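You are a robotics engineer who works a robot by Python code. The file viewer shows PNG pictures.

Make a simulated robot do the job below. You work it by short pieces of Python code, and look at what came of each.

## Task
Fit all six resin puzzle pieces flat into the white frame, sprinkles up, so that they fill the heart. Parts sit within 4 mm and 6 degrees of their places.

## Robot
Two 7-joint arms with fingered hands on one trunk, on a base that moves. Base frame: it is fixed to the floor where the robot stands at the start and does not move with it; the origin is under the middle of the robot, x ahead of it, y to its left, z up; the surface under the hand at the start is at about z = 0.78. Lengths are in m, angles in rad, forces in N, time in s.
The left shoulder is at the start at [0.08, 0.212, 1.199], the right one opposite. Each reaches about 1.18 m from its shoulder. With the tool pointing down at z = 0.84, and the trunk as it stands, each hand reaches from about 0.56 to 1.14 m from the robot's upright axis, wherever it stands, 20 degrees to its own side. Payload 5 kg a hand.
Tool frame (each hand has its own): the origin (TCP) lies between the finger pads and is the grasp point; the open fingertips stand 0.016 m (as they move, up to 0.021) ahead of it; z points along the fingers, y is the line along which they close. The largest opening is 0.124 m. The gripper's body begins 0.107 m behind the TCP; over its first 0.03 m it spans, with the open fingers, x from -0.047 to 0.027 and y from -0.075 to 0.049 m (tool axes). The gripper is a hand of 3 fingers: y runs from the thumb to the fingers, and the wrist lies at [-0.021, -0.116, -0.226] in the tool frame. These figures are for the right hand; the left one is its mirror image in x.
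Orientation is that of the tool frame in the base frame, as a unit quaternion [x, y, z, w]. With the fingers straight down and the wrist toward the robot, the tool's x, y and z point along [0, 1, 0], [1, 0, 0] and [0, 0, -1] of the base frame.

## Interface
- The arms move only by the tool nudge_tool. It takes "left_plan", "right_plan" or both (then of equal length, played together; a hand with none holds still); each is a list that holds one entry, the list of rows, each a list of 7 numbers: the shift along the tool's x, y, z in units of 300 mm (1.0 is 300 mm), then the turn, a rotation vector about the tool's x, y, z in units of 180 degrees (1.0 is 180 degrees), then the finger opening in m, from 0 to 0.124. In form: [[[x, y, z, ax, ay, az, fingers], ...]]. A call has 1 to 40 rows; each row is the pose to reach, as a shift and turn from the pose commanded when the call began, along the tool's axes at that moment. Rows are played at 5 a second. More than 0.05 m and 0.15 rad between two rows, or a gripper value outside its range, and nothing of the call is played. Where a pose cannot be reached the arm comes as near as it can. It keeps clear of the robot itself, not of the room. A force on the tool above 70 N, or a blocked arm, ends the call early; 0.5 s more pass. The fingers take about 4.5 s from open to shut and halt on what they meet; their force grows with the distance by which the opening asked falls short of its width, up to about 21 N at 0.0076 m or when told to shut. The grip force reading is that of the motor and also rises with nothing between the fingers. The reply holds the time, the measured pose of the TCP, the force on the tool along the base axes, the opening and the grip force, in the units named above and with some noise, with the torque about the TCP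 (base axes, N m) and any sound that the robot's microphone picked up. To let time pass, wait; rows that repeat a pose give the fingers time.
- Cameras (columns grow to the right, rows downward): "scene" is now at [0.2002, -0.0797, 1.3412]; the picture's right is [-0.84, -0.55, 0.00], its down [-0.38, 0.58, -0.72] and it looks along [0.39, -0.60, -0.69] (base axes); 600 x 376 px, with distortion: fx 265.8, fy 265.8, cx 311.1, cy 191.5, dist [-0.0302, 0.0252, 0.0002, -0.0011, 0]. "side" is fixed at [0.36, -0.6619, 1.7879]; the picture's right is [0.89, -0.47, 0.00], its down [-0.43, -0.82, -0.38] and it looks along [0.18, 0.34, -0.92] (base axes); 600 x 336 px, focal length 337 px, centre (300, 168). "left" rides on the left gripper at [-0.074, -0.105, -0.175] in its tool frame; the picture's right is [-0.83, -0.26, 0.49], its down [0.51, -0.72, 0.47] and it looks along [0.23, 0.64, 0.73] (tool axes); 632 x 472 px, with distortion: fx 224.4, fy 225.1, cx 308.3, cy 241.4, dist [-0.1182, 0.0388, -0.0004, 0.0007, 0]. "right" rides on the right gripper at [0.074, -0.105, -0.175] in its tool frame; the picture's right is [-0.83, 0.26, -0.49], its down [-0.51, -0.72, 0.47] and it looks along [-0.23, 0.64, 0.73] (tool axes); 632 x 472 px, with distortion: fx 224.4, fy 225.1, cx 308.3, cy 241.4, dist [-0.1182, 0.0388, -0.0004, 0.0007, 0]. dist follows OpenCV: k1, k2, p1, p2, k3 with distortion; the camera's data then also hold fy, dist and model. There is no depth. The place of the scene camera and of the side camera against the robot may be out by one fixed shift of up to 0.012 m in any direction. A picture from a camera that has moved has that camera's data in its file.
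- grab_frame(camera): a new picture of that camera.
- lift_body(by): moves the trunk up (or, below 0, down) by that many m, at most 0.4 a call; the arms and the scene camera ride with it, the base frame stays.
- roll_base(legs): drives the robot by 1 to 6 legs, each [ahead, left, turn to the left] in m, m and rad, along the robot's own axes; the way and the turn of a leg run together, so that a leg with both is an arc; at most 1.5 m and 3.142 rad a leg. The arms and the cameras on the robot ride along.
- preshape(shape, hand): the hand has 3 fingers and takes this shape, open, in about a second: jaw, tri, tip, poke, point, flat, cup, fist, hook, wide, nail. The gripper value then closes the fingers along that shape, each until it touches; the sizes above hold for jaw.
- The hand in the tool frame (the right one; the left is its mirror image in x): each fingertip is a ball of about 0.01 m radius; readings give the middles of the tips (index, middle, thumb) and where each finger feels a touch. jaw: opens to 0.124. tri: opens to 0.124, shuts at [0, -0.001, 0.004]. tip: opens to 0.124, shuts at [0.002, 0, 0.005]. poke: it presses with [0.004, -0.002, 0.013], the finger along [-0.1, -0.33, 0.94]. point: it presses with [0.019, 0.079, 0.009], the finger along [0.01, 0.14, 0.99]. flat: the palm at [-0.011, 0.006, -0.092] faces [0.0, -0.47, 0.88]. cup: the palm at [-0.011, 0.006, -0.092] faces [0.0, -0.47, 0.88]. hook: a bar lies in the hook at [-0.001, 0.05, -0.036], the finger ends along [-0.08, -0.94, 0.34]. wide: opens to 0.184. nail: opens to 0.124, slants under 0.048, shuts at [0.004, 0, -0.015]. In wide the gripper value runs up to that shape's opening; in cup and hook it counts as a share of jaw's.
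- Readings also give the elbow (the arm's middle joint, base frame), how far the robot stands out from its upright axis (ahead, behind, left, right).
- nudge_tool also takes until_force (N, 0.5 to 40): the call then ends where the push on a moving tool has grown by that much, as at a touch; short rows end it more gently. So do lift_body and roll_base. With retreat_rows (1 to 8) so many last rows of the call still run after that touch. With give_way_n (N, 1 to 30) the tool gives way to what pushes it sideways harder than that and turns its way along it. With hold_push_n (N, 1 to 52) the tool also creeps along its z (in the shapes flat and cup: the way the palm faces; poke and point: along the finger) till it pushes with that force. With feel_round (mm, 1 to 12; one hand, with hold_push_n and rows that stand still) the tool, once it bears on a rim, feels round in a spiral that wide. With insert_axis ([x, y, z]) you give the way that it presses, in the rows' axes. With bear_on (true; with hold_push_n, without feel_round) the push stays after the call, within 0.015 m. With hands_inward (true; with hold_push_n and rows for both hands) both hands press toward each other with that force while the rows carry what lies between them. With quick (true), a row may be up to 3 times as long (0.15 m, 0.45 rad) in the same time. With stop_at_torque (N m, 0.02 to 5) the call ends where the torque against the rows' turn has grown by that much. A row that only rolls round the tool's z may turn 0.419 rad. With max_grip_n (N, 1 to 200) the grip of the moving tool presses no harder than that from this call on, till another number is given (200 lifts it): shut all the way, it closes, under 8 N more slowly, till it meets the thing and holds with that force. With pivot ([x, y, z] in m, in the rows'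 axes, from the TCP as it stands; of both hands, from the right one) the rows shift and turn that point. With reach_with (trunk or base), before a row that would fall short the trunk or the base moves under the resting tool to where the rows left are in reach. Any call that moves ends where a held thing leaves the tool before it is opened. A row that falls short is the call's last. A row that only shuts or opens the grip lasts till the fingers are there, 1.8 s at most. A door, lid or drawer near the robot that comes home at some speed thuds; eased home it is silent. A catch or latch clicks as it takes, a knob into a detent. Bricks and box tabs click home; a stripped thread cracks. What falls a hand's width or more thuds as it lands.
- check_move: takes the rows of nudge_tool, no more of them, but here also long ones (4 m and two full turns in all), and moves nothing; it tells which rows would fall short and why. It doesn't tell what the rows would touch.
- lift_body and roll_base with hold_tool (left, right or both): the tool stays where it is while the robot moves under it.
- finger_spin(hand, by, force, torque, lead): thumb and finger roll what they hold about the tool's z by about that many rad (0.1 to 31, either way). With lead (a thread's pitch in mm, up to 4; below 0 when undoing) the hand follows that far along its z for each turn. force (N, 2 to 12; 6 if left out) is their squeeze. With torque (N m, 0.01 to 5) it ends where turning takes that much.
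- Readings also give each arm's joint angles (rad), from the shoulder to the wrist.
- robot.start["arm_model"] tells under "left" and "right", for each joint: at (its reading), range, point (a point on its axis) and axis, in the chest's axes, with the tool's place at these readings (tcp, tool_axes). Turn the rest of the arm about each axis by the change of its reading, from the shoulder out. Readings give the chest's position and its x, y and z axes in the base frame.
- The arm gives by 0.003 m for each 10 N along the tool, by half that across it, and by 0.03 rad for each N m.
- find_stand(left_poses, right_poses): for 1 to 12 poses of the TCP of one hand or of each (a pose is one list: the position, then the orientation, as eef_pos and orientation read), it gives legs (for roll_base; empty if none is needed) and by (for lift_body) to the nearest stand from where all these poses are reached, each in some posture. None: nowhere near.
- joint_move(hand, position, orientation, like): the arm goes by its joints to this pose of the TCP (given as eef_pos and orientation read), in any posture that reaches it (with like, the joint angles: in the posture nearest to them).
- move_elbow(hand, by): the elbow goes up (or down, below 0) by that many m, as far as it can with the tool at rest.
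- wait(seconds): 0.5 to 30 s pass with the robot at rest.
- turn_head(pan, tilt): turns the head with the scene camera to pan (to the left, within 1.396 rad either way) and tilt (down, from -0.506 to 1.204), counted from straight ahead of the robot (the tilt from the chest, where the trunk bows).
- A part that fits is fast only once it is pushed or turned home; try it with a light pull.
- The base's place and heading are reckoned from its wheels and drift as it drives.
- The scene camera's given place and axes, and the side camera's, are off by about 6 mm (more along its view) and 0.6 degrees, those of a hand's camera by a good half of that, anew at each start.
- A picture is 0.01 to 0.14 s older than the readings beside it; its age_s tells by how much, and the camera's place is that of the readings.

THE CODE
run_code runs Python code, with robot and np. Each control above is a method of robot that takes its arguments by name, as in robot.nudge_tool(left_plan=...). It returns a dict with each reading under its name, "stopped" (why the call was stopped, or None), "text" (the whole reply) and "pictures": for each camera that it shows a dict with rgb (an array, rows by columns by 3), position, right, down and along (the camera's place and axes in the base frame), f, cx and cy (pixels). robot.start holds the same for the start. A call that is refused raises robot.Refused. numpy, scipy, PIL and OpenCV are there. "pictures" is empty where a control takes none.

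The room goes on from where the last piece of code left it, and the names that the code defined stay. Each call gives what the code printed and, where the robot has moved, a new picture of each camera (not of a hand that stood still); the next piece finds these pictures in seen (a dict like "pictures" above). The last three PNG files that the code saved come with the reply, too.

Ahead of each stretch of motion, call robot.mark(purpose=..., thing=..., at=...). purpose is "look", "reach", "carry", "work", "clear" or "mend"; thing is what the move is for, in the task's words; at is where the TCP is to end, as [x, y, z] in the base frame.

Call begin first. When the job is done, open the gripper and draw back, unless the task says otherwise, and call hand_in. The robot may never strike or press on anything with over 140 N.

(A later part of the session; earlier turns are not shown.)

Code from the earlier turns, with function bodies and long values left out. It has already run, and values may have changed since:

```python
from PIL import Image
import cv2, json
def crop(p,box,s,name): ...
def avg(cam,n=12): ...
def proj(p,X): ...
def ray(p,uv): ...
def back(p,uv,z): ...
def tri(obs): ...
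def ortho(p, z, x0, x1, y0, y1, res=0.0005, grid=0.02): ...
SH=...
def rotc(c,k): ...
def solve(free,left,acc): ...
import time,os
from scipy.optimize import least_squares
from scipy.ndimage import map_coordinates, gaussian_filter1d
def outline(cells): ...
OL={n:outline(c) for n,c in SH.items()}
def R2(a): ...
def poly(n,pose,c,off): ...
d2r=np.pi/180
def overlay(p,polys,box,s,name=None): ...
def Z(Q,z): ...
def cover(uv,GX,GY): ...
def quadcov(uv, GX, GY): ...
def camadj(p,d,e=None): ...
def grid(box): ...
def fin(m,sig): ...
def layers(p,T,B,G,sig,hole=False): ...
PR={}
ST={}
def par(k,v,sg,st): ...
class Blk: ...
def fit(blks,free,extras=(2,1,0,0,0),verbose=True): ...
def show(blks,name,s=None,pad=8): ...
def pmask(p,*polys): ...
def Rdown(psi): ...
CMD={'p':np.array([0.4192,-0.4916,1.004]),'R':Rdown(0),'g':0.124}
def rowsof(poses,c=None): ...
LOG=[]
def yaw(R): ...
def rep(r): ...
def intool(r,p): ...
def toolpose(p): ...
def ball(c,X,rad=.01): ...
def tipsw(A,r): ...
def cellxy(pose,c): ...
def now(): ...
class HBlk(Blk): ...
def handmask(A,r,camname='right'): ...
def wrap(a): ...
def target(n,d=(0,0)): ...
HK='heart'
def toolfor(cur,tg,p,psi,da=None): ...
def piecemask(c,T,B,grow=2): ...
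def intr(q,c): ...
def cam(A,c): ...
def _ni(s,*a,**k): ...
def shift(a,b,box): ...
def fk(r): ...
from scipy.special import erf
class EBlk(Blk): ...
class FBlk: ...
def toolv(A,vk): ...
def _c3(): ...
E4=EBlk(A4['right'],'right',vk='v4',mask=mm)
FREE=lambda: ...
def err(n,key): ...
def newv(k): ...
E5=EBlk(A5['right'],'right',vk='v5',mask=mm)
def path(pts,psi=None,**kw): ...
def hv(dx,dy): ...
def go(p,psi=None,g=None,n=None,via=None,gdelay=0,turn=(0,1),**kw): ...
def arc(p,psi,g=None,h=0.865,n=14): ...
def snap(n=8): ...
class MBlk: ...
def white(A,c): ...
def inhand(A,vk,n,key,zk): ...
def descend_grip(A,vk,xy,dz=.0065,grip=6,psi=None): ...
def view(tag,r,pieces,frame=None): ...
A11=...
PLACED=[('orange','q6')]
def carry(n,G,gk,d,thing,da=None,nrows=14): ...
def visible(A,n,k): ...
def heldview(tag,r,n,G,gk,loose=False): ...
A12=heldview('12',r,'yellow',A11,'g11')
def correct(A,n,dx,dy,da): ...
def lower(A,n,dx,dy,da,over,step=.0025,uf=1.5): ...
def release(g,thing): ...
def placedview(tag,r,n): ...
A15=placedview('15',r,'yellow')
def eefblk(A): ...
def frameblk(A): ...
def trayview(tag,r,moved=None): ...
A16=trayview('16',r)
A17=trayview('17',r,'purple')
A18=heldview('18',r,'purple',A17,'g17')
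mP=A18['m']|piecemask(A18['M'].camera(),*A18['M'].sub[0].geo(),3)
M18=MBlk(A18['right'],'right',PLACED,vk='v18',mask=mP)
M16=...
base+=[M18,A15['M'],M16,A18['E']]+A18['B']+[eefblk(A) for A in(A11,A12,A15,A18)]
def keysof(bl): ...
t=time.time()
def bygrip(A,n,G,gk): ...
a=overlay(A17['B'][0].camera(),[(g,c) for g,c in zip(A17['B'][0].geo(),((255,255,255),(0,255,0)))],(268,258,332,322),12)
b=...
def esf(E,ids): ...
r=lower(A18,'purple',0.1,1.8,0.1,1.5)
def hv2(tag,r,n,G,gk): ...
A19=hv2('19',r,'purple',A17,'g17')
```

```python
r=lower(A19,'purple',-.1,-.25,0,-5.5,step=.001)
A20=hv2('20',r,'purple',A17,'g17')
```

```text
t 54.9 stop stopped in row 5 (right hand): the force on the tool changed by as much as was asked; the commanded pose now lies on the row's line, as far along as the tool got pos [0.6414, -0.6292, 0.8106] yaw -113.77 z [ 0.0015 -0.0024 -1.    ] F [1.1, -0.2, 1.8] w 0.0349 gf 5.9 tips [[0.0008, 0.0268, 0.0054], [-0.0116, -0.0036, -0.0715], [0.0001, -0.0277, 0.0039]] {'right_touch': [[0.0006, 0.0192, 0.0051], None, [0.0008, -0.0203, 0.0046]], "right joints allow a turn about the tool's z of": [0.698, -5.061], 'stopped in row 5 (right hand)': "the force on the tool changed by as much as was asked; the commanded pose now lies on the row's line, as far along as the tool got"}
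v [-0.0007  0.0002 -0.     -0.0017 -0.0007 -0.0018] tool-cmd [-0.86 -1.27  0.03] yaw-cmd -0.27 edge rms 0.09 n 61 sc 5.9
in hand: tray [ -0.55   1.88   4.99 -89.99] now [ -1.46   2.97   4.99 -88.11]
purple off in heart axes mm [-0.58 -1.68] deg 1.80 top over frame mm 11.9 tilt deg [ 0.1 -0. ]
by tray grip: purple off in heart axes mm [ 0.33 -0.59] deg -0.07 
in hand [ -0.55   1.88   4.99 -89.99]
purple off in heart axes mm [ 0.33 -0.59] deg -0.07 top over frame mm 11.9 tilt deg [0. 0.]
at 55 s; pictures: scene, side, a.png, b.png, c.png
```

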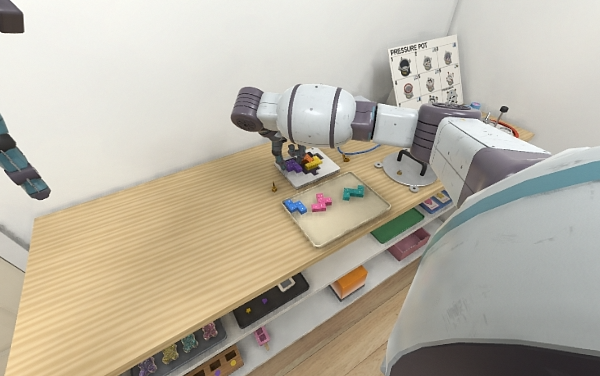

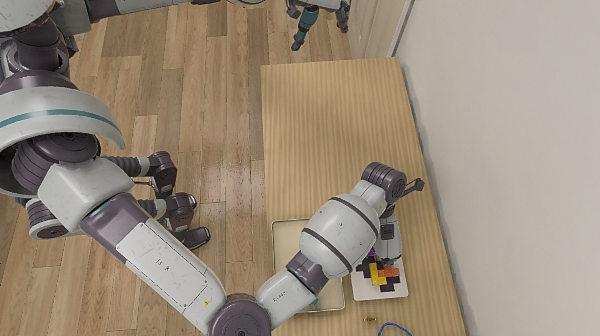

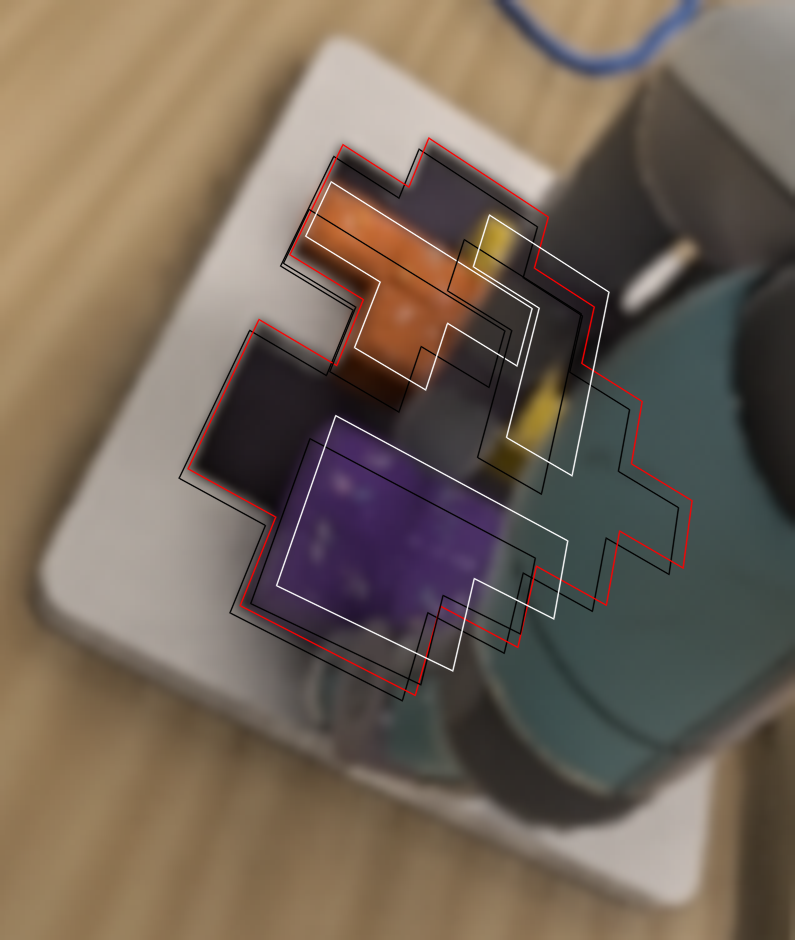

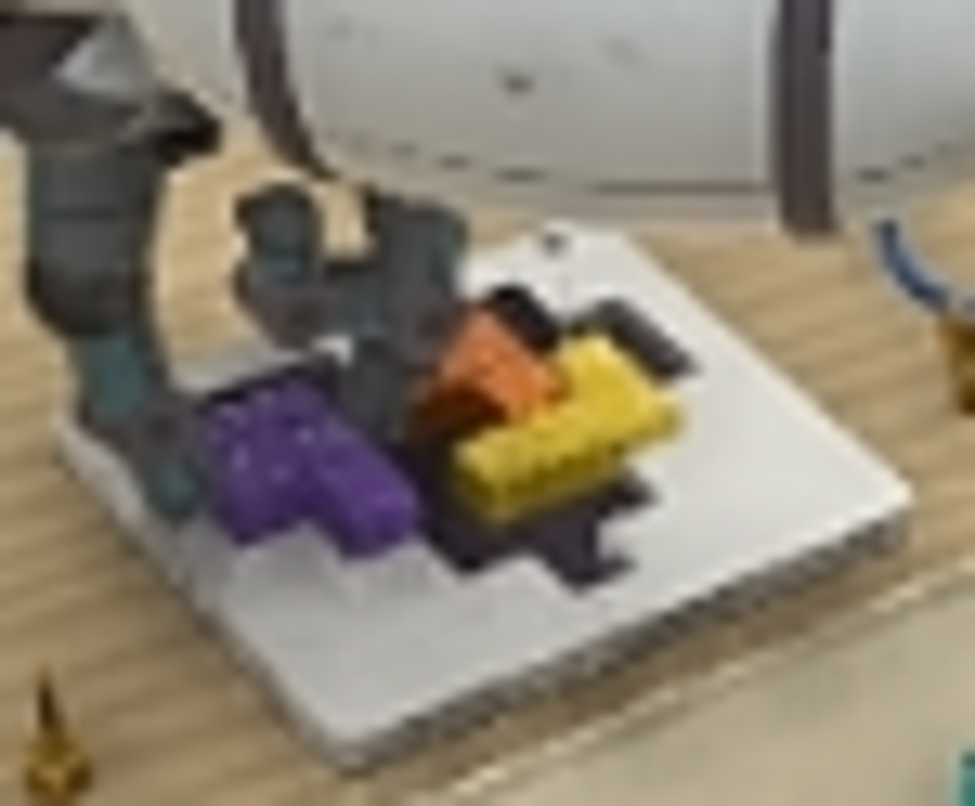

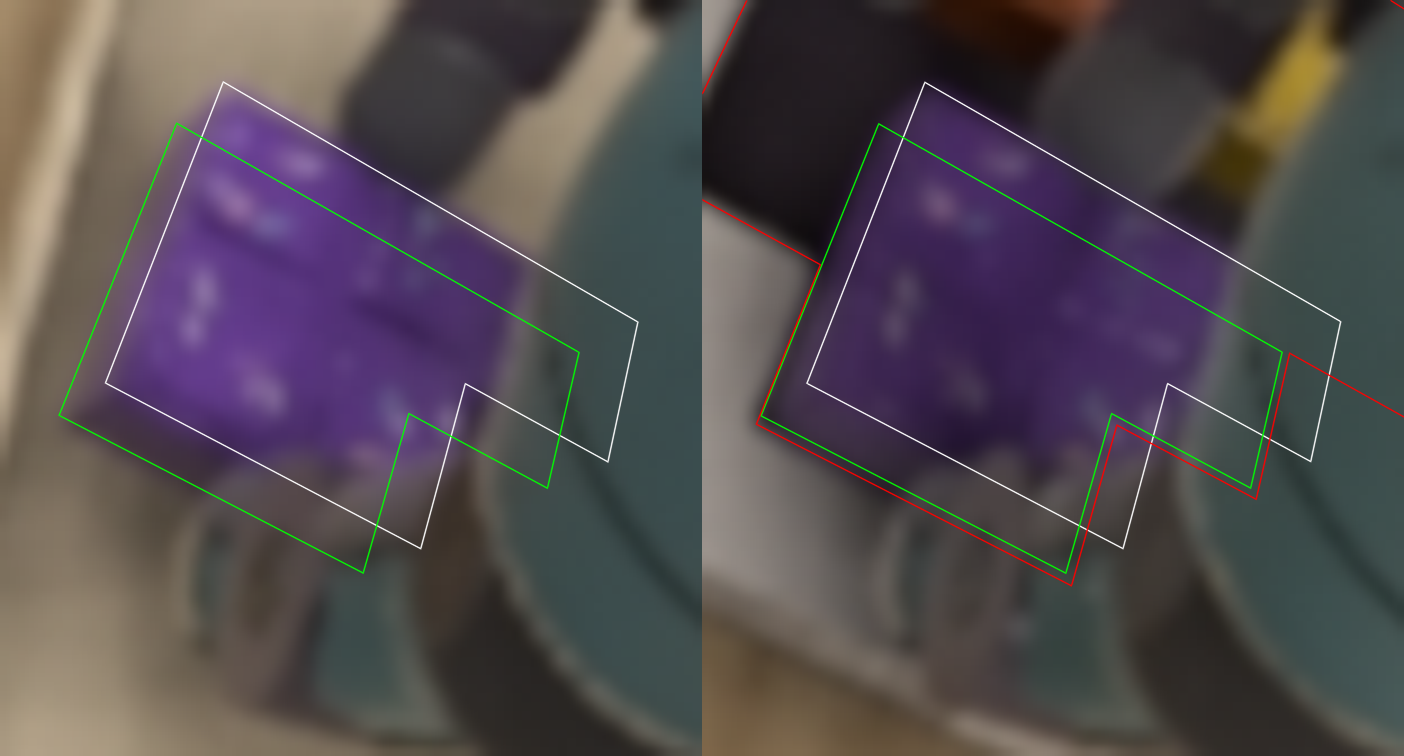

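```python
for rr in LOG[-3:]:print(rr['right_wrist_force'],rr['right_wrist_torque'],'heart axes',np.round(R2(-PR[HK][2])@np.array(rr['right_wrist_force'][:2]),2),np.round(R2(-PR[HK][2])@np.array(rr['right_wrist_torque'][:2]),3))
def spr(a,b,box):
    def f(p):
        g=np.log(p['rgbf'].min(-1)+10).astype(np.float32);g=g-cv2.medianBlur(g,5)*0-cv2.GaussianBlur(g,(0,0),2.5);return np.clip(g,0,None)[box[1]:box[3],box[0]:box[2]].copy()
    W=np.eye(2,3,dtype=np.float32)
    try:cc,W=cv2.findTransformECC(f(a),f(b),W,cv2.MOTION_TRANSLATION,(3,100,1e-6),None,1)
    except cv2.error:return None
    return round(cc,2),np.round(W[:,2],2).tolist()
for nm,bx in(('a',(289,274,302,285)),('b',(286,284,295,297)),('c',(292,295,303,304)),('d',(307,297,316,306))):
    print(nm,[spr(A17['right'],A['right'],bx) for A in(A18,A19,A20)])
print(shift(A19['scene'],A20['scene'],(285,175,335,192)),shift(A19['side'],A20['side'],(344,290,412,304)))
f=lambda A:dict(A['right'],rgb=np.clip(A['right']['rgbf']*2,0,255).astype(np.uint8))
Image.fromarray(np.hstack([overlay(f(A),[],(268,260,325,318),9) for A in(A18,A19,A20)])).save('c.png')
```

```text
[0.4, 0.1, 0.6] [0.03, 0.02, 0.0] heart axes [0.33 0.25] [0.019 0.03 ]
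[0.2, 0.6, -1.2] [-0.01, 0.02, -0.02] heart axes [-0.06  0.63] [-0.017  0.014]
[1.1, -0.2, 1.8] [0.04, 0.0, -0.05] heart axes [1.09 0.26] [0.037 0.016]
a [(0.9, [0.6299999952316284, 0.07000000029802322]), (0.9, [0.6000000238418579, 0.10999999940395355]), (0.94, [0.10999999940395355, 0.03999999910593033])]
b [(0.93, [0.20000000298023224, -0.1599999964237213]), (0.93, [0.1899999976158142, -0.2199999988079071]), (0.98, [0.019999999552965164, 0.09000000357627869])]
c [(0.98, [0.1899999976158142, -0.4000000059604645]), (0.98, [0.25, -0.36000001430511475]), (0.99, [0.18000000715255737, -0.4000000059604645])]
d [(0.95, [-0.3400000035762787, -0.44999998807907104]), (0.95, [-0.3400000035762787, -0.49000000953674316]), (0.92, [0.10000000149011612, 0.07999999821186066])]
(0.995, array([0.01, 0.05], dtype=float32)) (1.0, array([0.01, 0.  ], dtype=float32))
at 55 s; pictures: c.png
```

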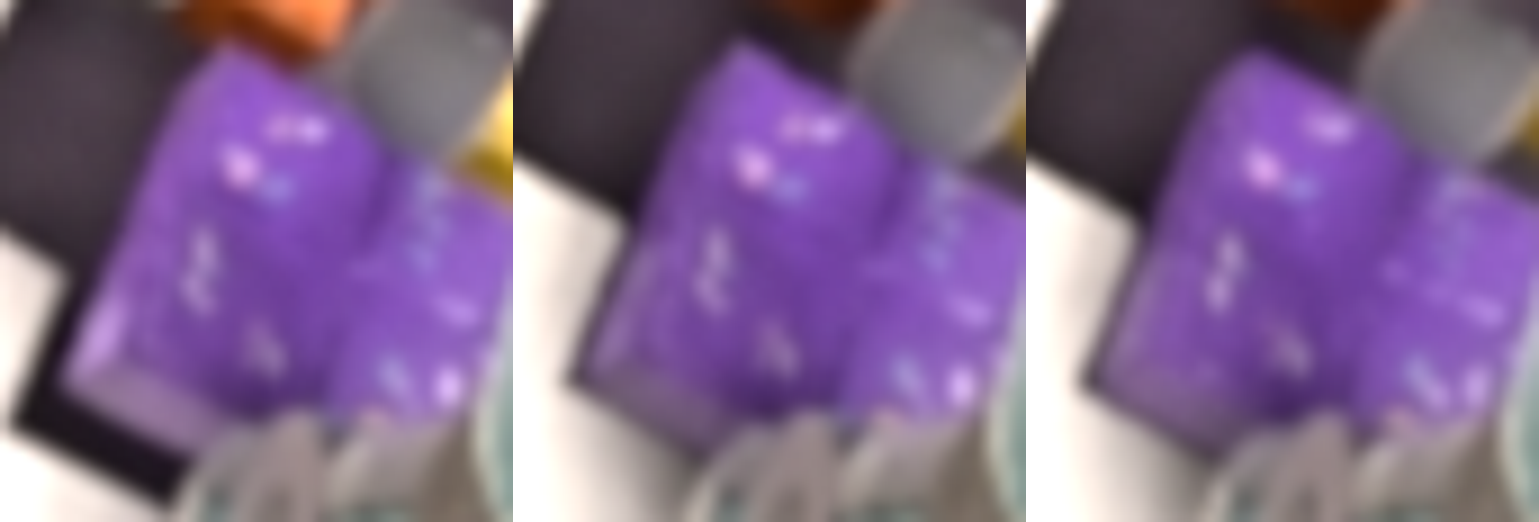

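```python
def gapfit(A,a,b,span=(-3.2,4),gs=(1,2.2),dark=(20,16,22)):
    """a,b: heart cell coords of a pocket edge (ccw); fits piece side | dark gap | white"""
    c=A['E'].camera();X=Z(np.array([cellxy(PR[HK],a),cellxy(PR[HK],b)]),PR['zf'][0]);u,v=proj(c,X);L=np.linalg.norm(v-u);e=(v-u)/L;n=np.array([e[1],-e[0]])
    o=np.cross(X[1]-X[0],[0,0,1]);o/=np.linalg.norm(o);k=n@(proj(c,X.mean(0)+o*1e-3)-proj(c,X.mean(0)))
    if k<0:n=-n;k=-k
    I=A['right']['rgbf'];YY,XX=np.mgrid[:I.shape[0],:I.shape[1]];t=(XX-u[0])*e[0]+(YY-u[1])*e[1];d=(XX-u[0])*n[0]+(YY-u[1])*n[1]
    m=(t>0)&(t<L)&(d>span[0]-2)&(d<span[1]);D=d[m];V=I[m]@[.3,.59,.11]
    print([int(V[abs(D-x)<.3].mean()) if (abs(D-x)<.3).any() else None for x in np.arange(-5,3.6,.5)],'px/mm %.2f'%k)
    m=D>span[0];D=D[m];V=V[m];st=lambda x:.5*(1+erf((D-x)/1.0/2**.5))
    for g in gs:
        f=lambda q:np.abs(q[0]**g+(18.**g-q[0]**g)*st(q[2])+(q[1]**g-18.**g)*st(q[3]))**(1/g)-V
        s=least_squares(f,[V[D<-2].mean(),V.max(),-1,0.1]);print('  g',g,np.round(s.x,2),'gap mm %.2f'%((s.x[3]-s.x[2])/k),'rms %.1f'%np.std(s.fun))
for A in(A19,A20):
    gapfit(A,(4.5,2.7),(4.5,3.3));gapfit(A,(4.35,3.5),(3.85,3.5))
```

```text
[53, 55, 57, 58, 57, 55, 50, 46, 43, 46, 56, 69, 84, 93, 100, 104, 107, 109] px/mm 1.00
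  g 1 [ 58.61 107.69  -1.12   0.37] gap mm 1.49 rms 3.6
  g 2.2 [ 59.06 108.52  -1.42   0.84] gap mm 2.27 rms 3.5
[50, 51, 51, 51, 50, 49, 48, 49, 48, 49, 55, 65, 73, 76, 79, 86, 87, 86] px/mm 0.99
  g 1 [49.22 89.11  0.99  0.98] gap mm -0.00 rms 9.3
  g 2.2 [49.22 89.33  1.2   1.2 ] gap mm 0.00 rms 9.3
[55, 57, 58, 59, 59, 59, 56, 53, 50, 53, 62, 73, 87, 95, 102, 106, 107, 111] px/mm 1.00
  g 1 [ 61.04 109.19  -0.78   0.36] gap mm 1.13 rms 4.1
  g 2.2 [ 61.26 109.81  -1.02   0.78] gap mm 1.79 rms 4.0
[54, 54, 53, 54, 53, 53, 50, 49, 48, 50, 52, 59, 74, 81, 90, 89, 95, 96] px/mm 1.00
  g 1 [51.87 94.68 -0.11  0.59] gap mm 0.70 rms 9.1
  g 2.2 [51.96 95.02 -0.2   0.94] gap mm 1.15 rms 9.1
at 55 s; pictures: none, as the robot has not moved
```

```python
def retry(A,n,dx,dy,da,up=.0008,uf=1.5):
    xy,psi=correct(A,n,dx,dy,da);z0=CMD['p'][2]
    return path([(*(xy+CMD['p'][:2])/2,z0+up,0.),(*xy,z0+up,0.)]+[(*xy,z0-d*1e-3,0.) for d in(0,1,2,3,4,5,6)],psi,until_force=uf)
xy,psi=correct(A20,'purple',.8,-.4,0);z0=CMD['p'][2]
r=path([(*xy,z0+.001,0.)])
r=path([(*xy,z0-d*1e-3,0.) for d in(0,1,2,3,4,5,6)],until_force=1.5);print(z0-CMD['p'][2],r['right_wrist_torque'])
A21=hv2('21',r,'purple',A17,'g17')
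gapfit(A21,(4.5,2.7),(4.5,3.3));gapfit(A21,(4.35,3.5),(3.85,3.5))
```

```text
t 55.4 stop None pos [0.6408, -0.6304, 0.8107] yaw -113.65 z [-0.0004 -0.002  -1.    ] F [0.5, 0.5, -0.7] w 0.0347 gf 5.8 tips [[0.0011, 0.0259, 0.0051], [-0.0116, -0.0036, -0.0715], [-0.0012, -0.0287, 0.0036]] {'right_touch': [[0.0012, 0.0194, 0.0052], None, [0.0001, -0.0204, 0.0065]], "right joints allow a turn about the tool's z of": [0.698, -5.061]}
t 56.7 stop stopped in row 4 (right hand): the force on the tool changed by as much as was asked; the commanded pose now lies on the row's line, as far along as the tool got pos [0.6402, -0.6318, 0.8104] yaw -113.65 z [ 0.0015 -0.0024 -1.    ] F [0.4, 1.1, -0.1] w 0.0347 gf 5.7 tips [[0.0011, 0.0259, 0.0051], [-0.0116, -0.0036, -0.0715], [-0.0012, -0.0287, 0.0036]] {'right_touch': [[0.001, 0.0187, 0.0046], None, [-0.0005, -0.0203, 0.0047]], "right joints allow a turn about the tool's z of": [0.698, -5.061], 'stopped in row 4 (right hand)': "the force on the tool changed by as much as was asked; the commanded pose now lies on the row's line, as far along as the tool got"}
-5.125451907572742e-05 [0.02, 0.0, -0.02]
v [-0.0014 -0.0007 -0.0006 -0.0022 -0.0002 -0.0001] tool-cmd [-0.6  -1.68 -0.47] yaw-cmd -0.29 edge rms 0.11 n 62 sc 6.5
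in hand: tray [ -0.55   1.88   4.99 -89.99] now [ -1.04   2.67   4.99 -87.38]
purple off in heart axes mm [ 1.05 -2.04] deg 2.53 top over frame mm 11.4 tilt deg [0.  0.1]
by tray grip: purple off in heart axes mm [ 1.54 -1.26] deg -0.09 
in hand [ -0.55   1.88   4.99 -89.99]
purple off in heart axes mm [ 1.54 -1.26] deg -0.09 top over frame mm 11.4 tilt deg [0. 0.]
[53, 54, 55, 57, 58, 60, 59, 58, 57, 59, 65, 76, 87, 95, 102, 107, 108, 112] px/mm 1.00
  g 1 [ 58.84 111.11   0.25   0.67] gap mm 0.41 rms 4.9
  g 2.2 [ 58.94 111.41   0.23   0.98] gap mm 0.74 rms 4.8
[50, 51, 51, 51, 50, 49, 48, 48, 50, 53, 59, 70, 85, 92, 93, 94, 101, 102] px/mm 1.00
  g 1 [ 48.75 100.69   0.66   0.66] gap mm -0.00 rms 10.7
  g 2.2 [ 48.8  101.04   0.92   0.92] gap mm 0.00 rms 10.7
at 57 s; pictures: scene, side, a.png, b.png, c.png
```

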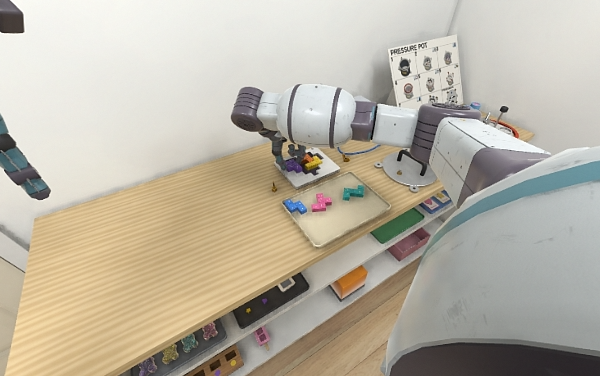

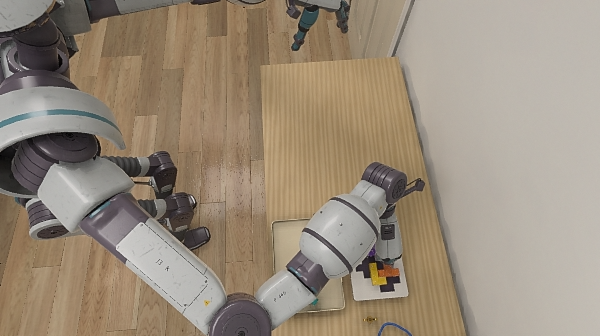

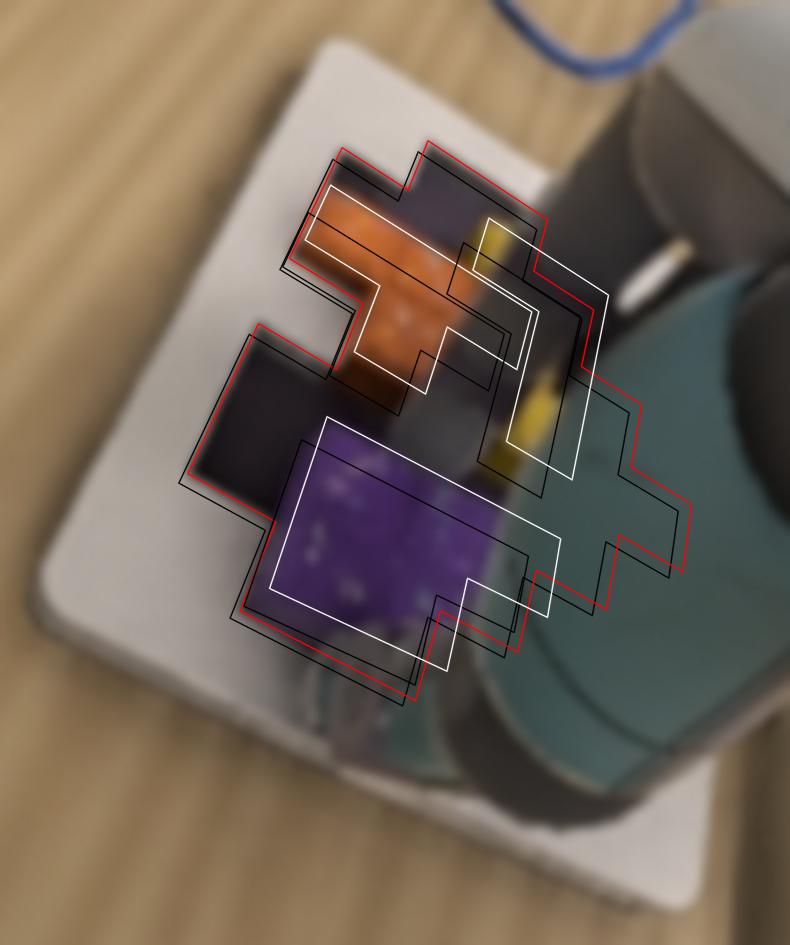

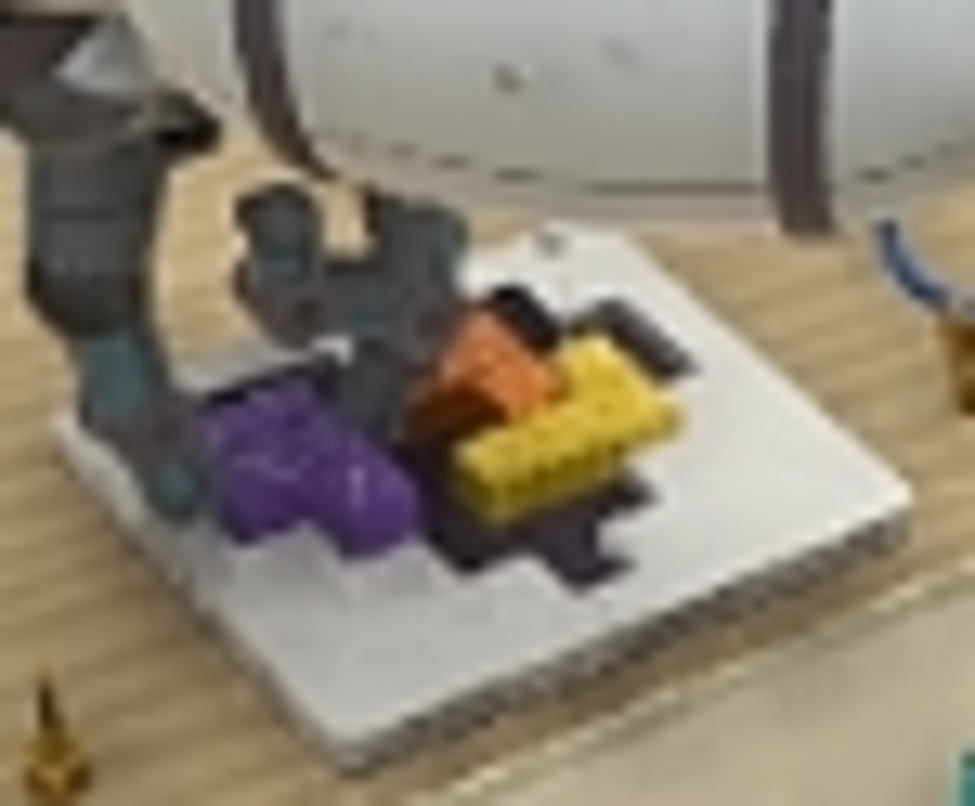

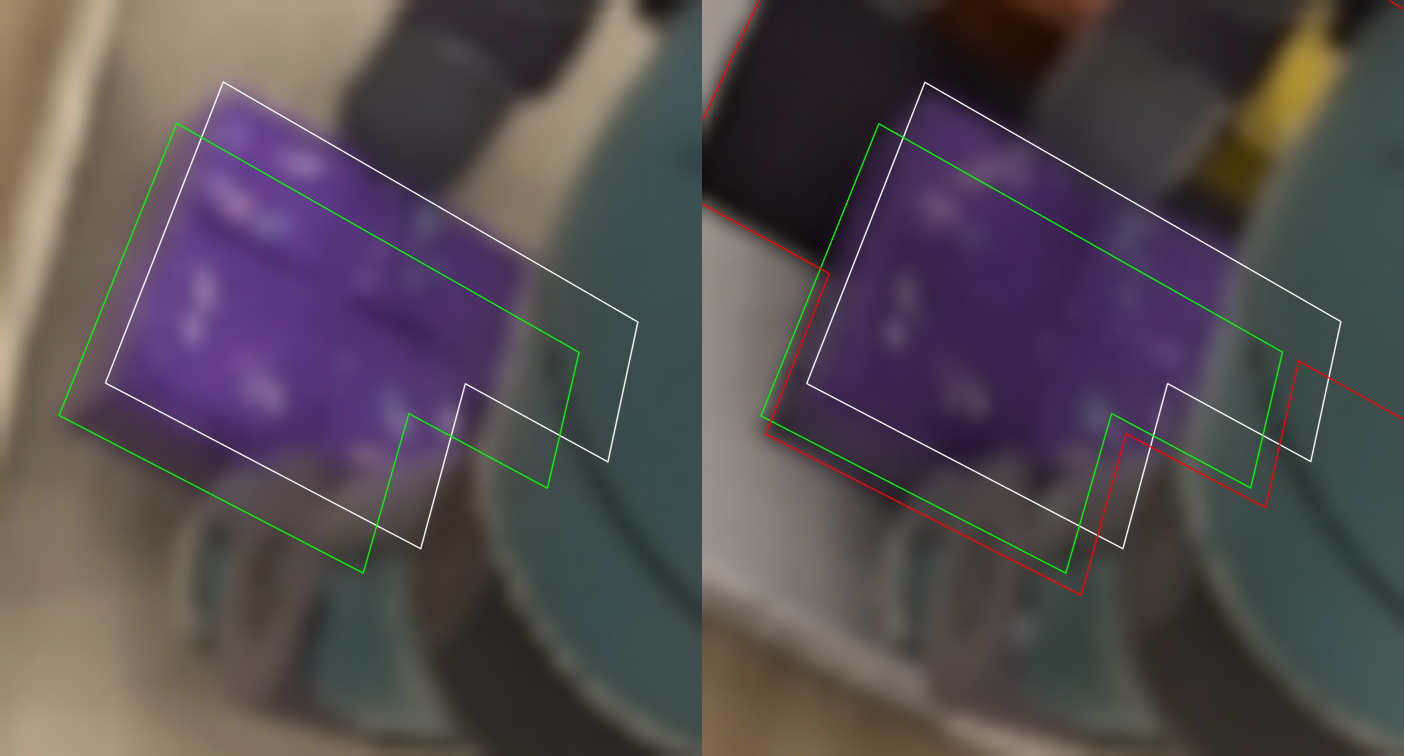

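```python
f=lambda A,c,k=2:dict(A[c],rgb=np.clip(255*(A[c]['rgbf']/255)**.7*k,0,255).astype(np.uint8))
Image.fromarray(np.hstack([overlay(f(A,'right',1.4),[],(270,255,328,335),9) for A in(A19,A20,A21)])).save('a.png')
Image.fromarray(np.hstack([overlay(f(A,'scene',1.1),[],(279,150,311,178),16) for A in(A19,A20,A21)])).save('b.png')
def flow(a,b,pts,h=5):
    g=lambda p:np.log(p['rgbf']+10).astype(np.float32);Ia,Ib=g(a),g(b);out=[]
    for (x,y) in pts:
        YY,XX=np.mgrid[y-h:y+h+1,x-h:x+h+1].astype(float);w=np.exp(-((XX-x)**2+(YY-y)**2)/(h*h))
        def f(q):return np.concatenate([((map_coordinates(Ib[...,c],[YY+q[1],XX+q[0]],order=3)-Ia[y-h:y+h+1,x-h:x+h+1,c]-q[2])*w).ravel() for c in range(3)]+[q[:2]*.03])
        out.append(np.round(least_squares(f,[0.01,0.01,0],diff_step=1e-2).x[:2],2).tolist())
    return out
pts=[(294,269),(294,280),(290,290),(297,300),(312,301),(316,284),(322,282),(312,266),(292,318)]
print(pts)
for A in(A17,A20,A21):print(flow(A19['right'],A['right'],pts,4))
pts=[(289,162),(293,160),(300,166),(297,170),(289,169)]
for A in(A20,A21):print(flow(A19['scene'],A['scene'],pts,3))
for A in(A18,A19,A20,A21):print(np.round(R2(-PR[HK][2])@(toolv(A,A['vk'])[0][:2]-PR[HK][:2])*1e3,2),toolv(A,A['vk'])[0][2],np.round(R2(-PR[HK][2])@(A['cmd'][:2]-PR[HK][:2])*1e3,2),A['cmd'][2])
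```

```text
[(294, 269), (294, 280), (290, 290), (297, 300), (312, 301), (316, 284), (322, 282), (312, 266), (292, 318)]
[[-0.91, 3.17], [-0.68, -0.24], [-0.14, 0.23], [-0.41, 0.26], [0.02, 0.47], [-1.02, -0.02], [-9.73, -4.8], [1.44, -0.32], [-0.22, 0.28]]
[[-0.55, 0.78], [-0.49, 0.15], [-0.17, 0.23], [-0.11, -0.08], [0.27, 0.27], [-0.33, 0.06], [0.07, -0.04], [-0.54, 0.74], [0.19, 0.34]]
[[-0.11, 1.29], [-0.68, 0.61], [-0.05, 0.8], [-0.08, 0.66], [0.17, 0.39], [-0.21, 0.29], [0.16, -0.19], [-0.37, 0.66], [0.61, 0.73]]
[[0.39, -0.15], [-0.21, 0.18], [0.22, -0.22], [0.03, 0.01], [0.14, -0.02]]
[[0.23, -0.03], [-0.24, 0.18], [0.36, -0.35], [-0.01, -0.03], [0.08, -0.08]]
[64.35 47.45] 0.8216265091567011 [65.12 49.24] 0.8216225509729065
[64.71 50.04] 0.8110177636402248 [65.21 51.04] 0.8118223800088193
[64.83 49.28] 0.8100336082810161 [65.11 50.79] 0.8100062436578384
[66.04 48.6 ] 0.8095873929565682 [65.91 50.39] 0.8100574981769141
at 57 s; pictures: a.png, b.png
```

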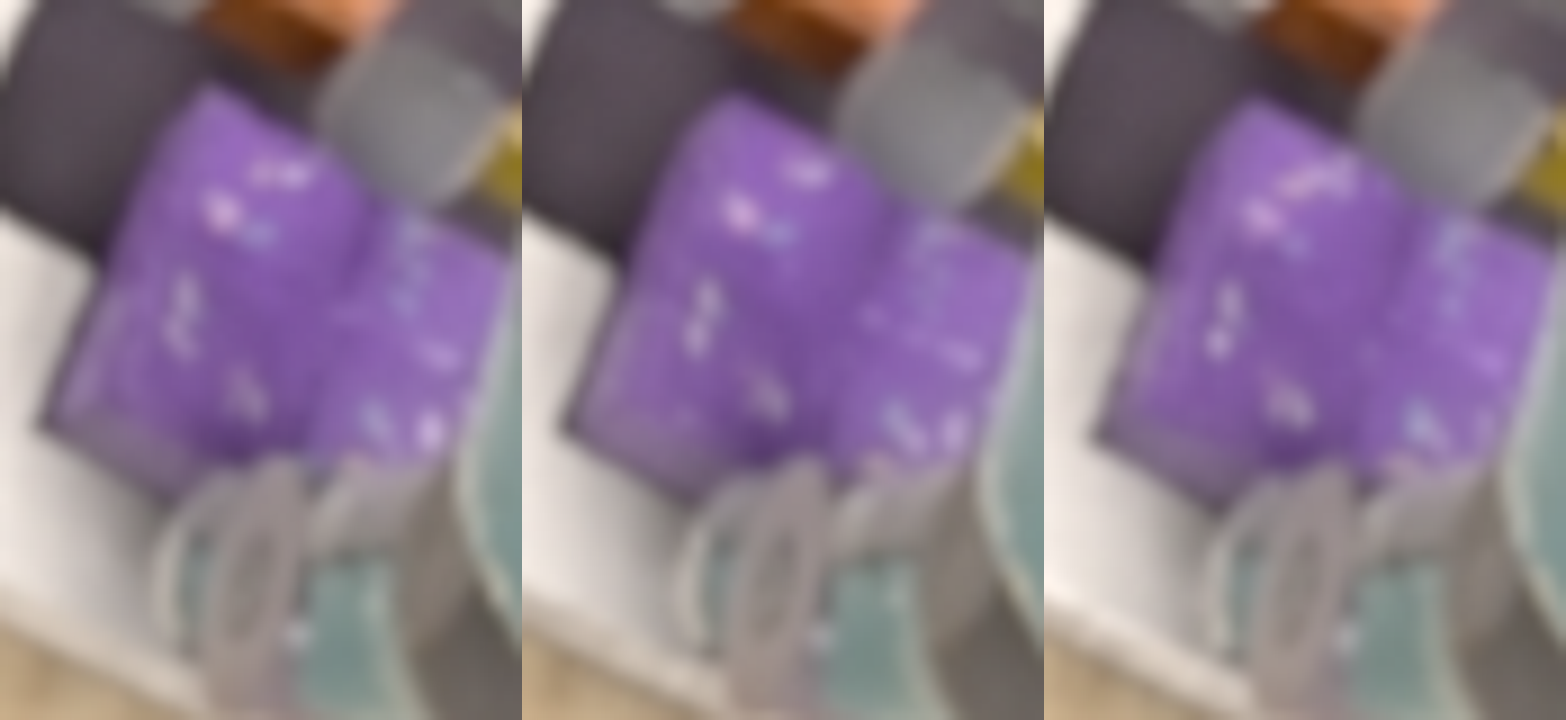

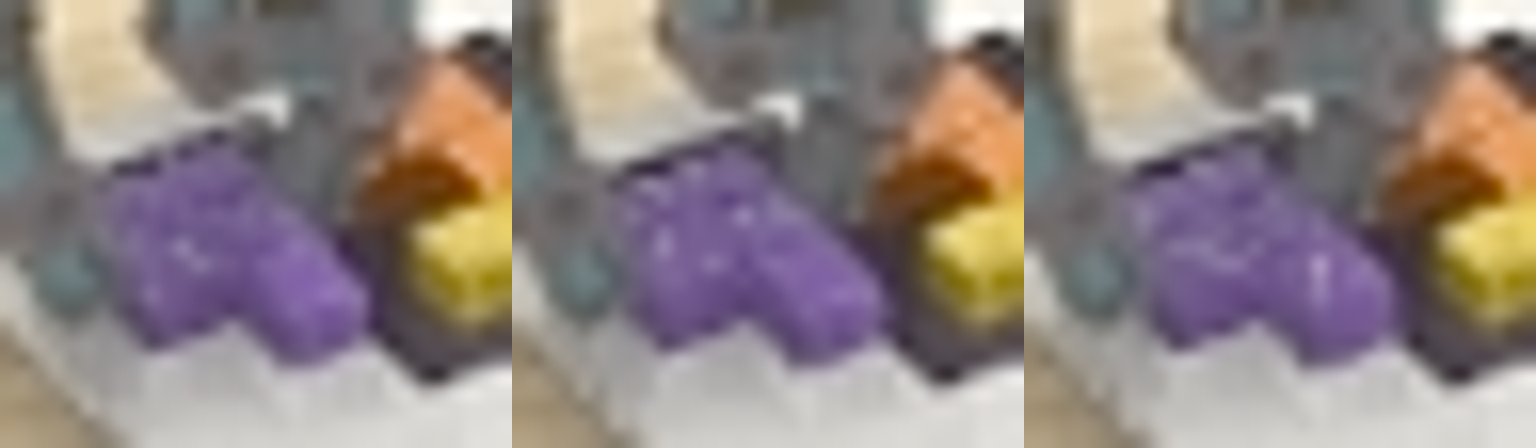

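```python
p=CMD['p'];robot.mark(purpose='clear',thing='purple P puzzle piece',at=[float(p[0]),float(p[1]),float(p[2])])
r=path([(*p,0.043)])
A22=placedview('22',r,'purple')
Image.fromarray(np.hstack([overlay(f(A,'right',1.4),[],(262,250,335,335),9) for A in(A21,A22)])).save('c.png')
```

```text
t 58.2 stop None pos [0.6401, -0.6318, 0.8103] yaw -113.65 z [ 0.0015 -0.0024 -1.    ] F [0.0, 0.9, 1.1] w 0.043 gf 0.0 tips [[0.0008, 0.0313, 0.0049], [-0.0126, -0.0044, -0.06], [-0.0001, -0.0334, 0.0043]] {'left_mean force': [0.04, -0.1, 0.0], 'right_mean force': [0.13, -0.16, -0.1], "right joints allow a turn about the tool's z of": [0.698, -5.061]}
v [-0.0014 -0.0006 -0.0007 -0.0022 -0.0001  0.0002] tool-cmd [-0.7  -1.68 -0.6 ] edge rms 0.10 n 61 sc 12.9
purple off in heart axes mm [ 2.14 -3.28] deg 3.20
at 58 s; pictures: scene, right, side, a.png, b.png, c.png
```

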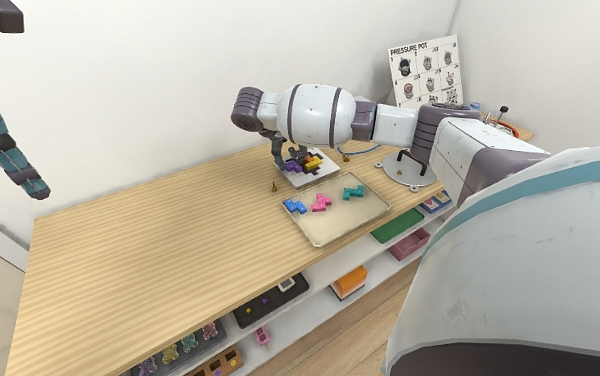

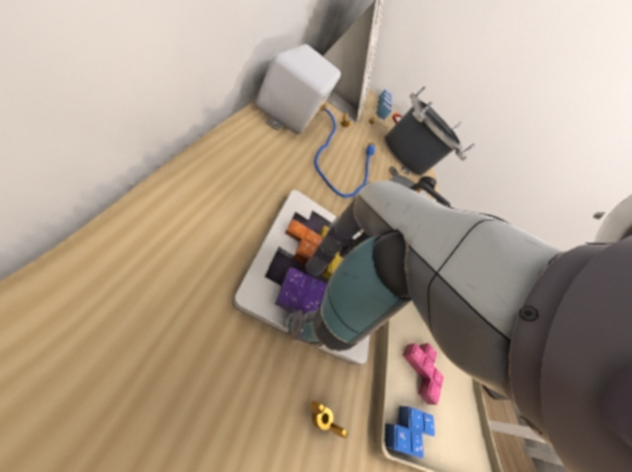

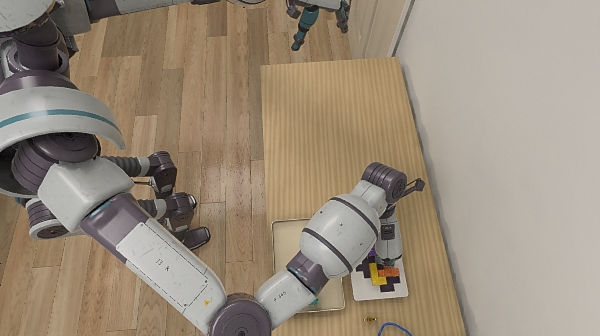

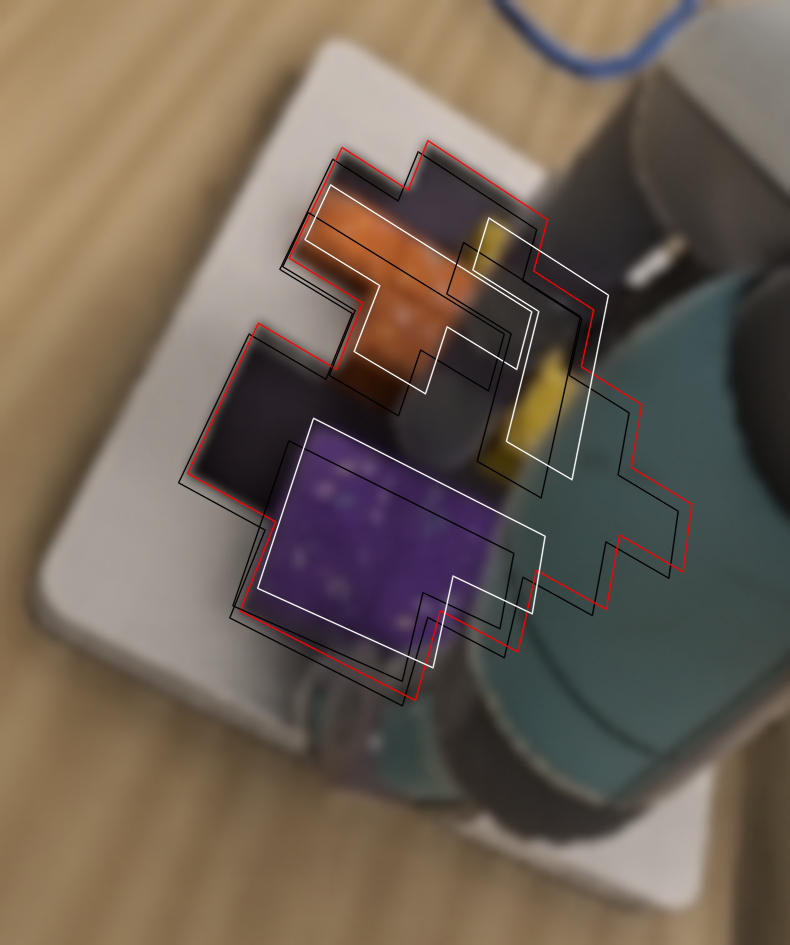

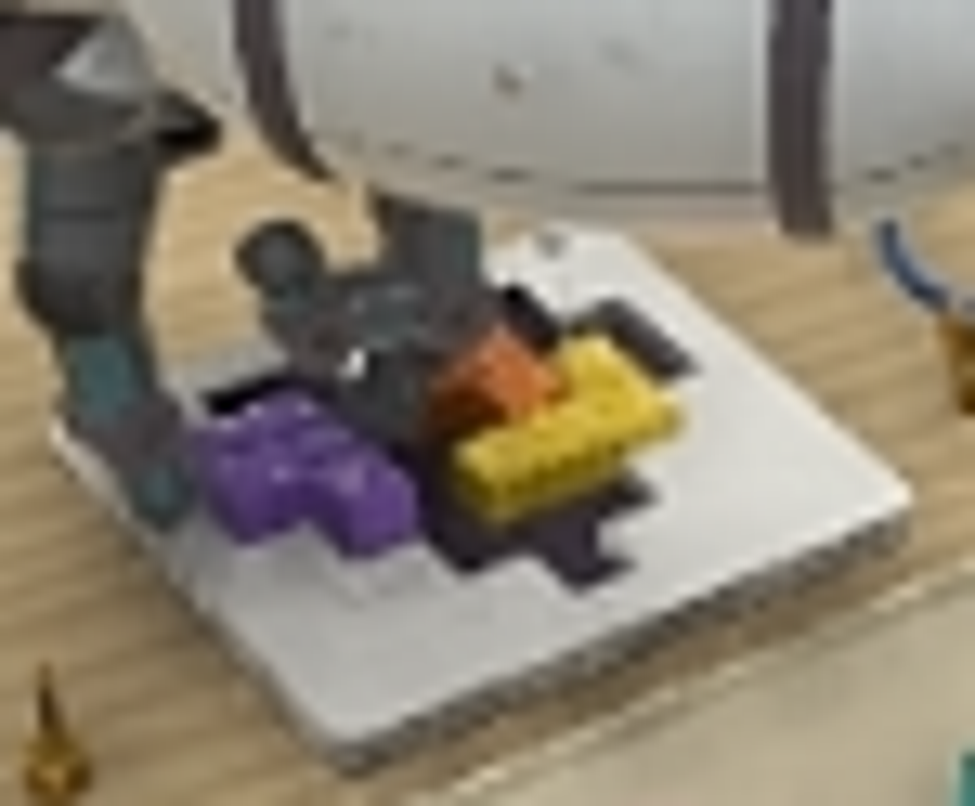

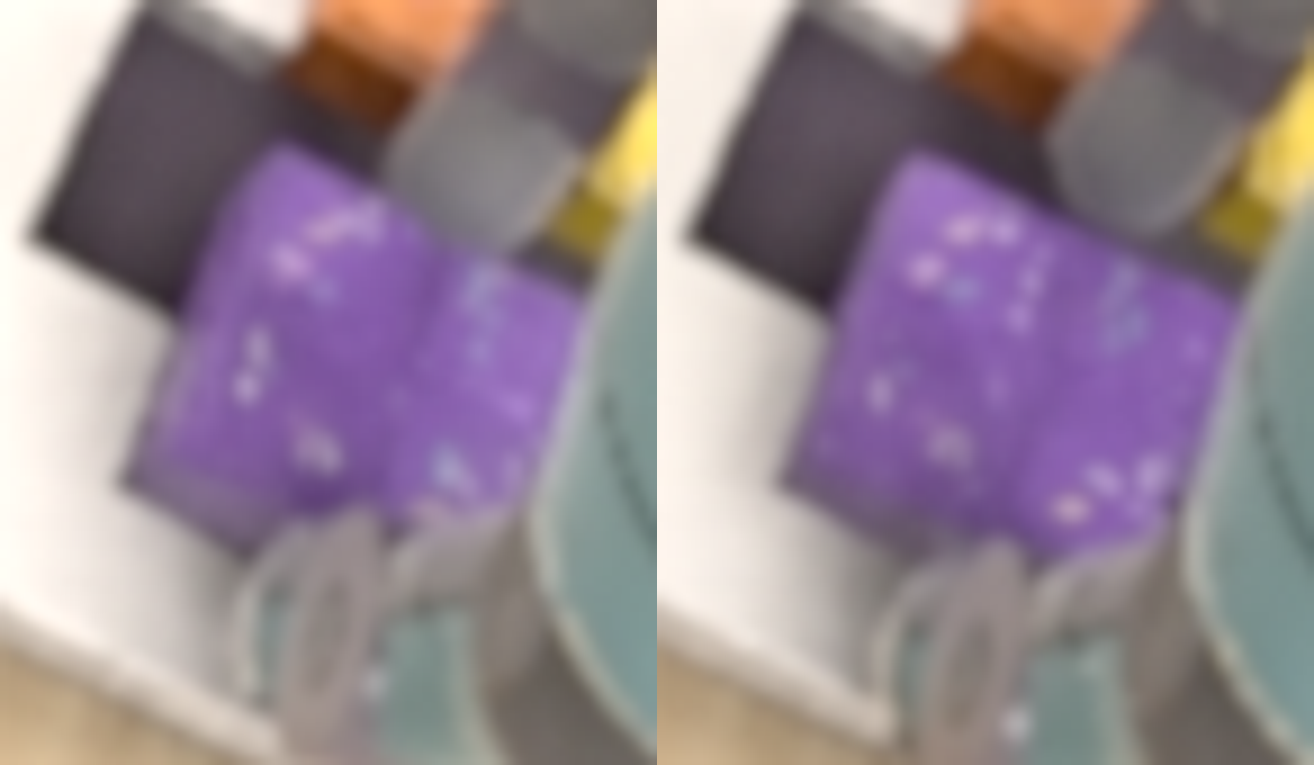

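```python
p=CMD['p'].copy();e=p[:2]+hv(1.2,7.2)
robot.mark(purpose='mend',thing='purple P puzzle piece',at=[*map(float,e),float(p[2]-.001)])
pts=[(*(p[:2]+hv(dx,dy)),p[2]-.0009,.043) for dx,dy in((-.3,2),(-.5,4),(-.1,5),(.4,5.8),(.8,6.5),(1.2,7.2))]
r=path(pts,until_force=2)
A23=placedview('23',r,'purple')
Image.fromarray(np.hstack([overlay(f(A,'right',1.4),[],(262,245,340,330),9) for A in(A22,A23)])).save('c.png')
print(shift(A19['scene'],A23['scene'],(285,175,335,192)),shift(A19['side'],A23['side'],(344,290,412,304)))
```

```text
t 59.7 stop None pos [0.6442, -0.6254, 0.8102] yaw -113.65 z [ 0.0015 -0.0024 -1.    ] F [-0.7, -0.6, 0.9] w 0.0431 gf 0.1 tips [[-0.0003, 0.0324, 0.0053], [-0.0117, -0.0046, -0.0569], [-0.0001, -0.0334, 0.0043]] {'right_touch': [[-0.0002, 0.0252, 0.0086], None, None], "right joints allow a turn about the tool's z of": [0.698, -5.061]}
v [-0.0015 -0.0003 -0.0001 -0.0017  0.0004 -0.0009] tool-cmd [-1.4  -1.2  -0.53] edge rms 0.10 n 60 sc 14.6
purple off in heart axes mm [0.96 0.5 ] deg 0.44 
(0.978, array([-0.12,  0.07], dtype=float32)) (0.998, array([-0.  ,  0.02], dtype=float32))
at 60 s; pictures: scene, right, side, a.png, b.png, c.png
```

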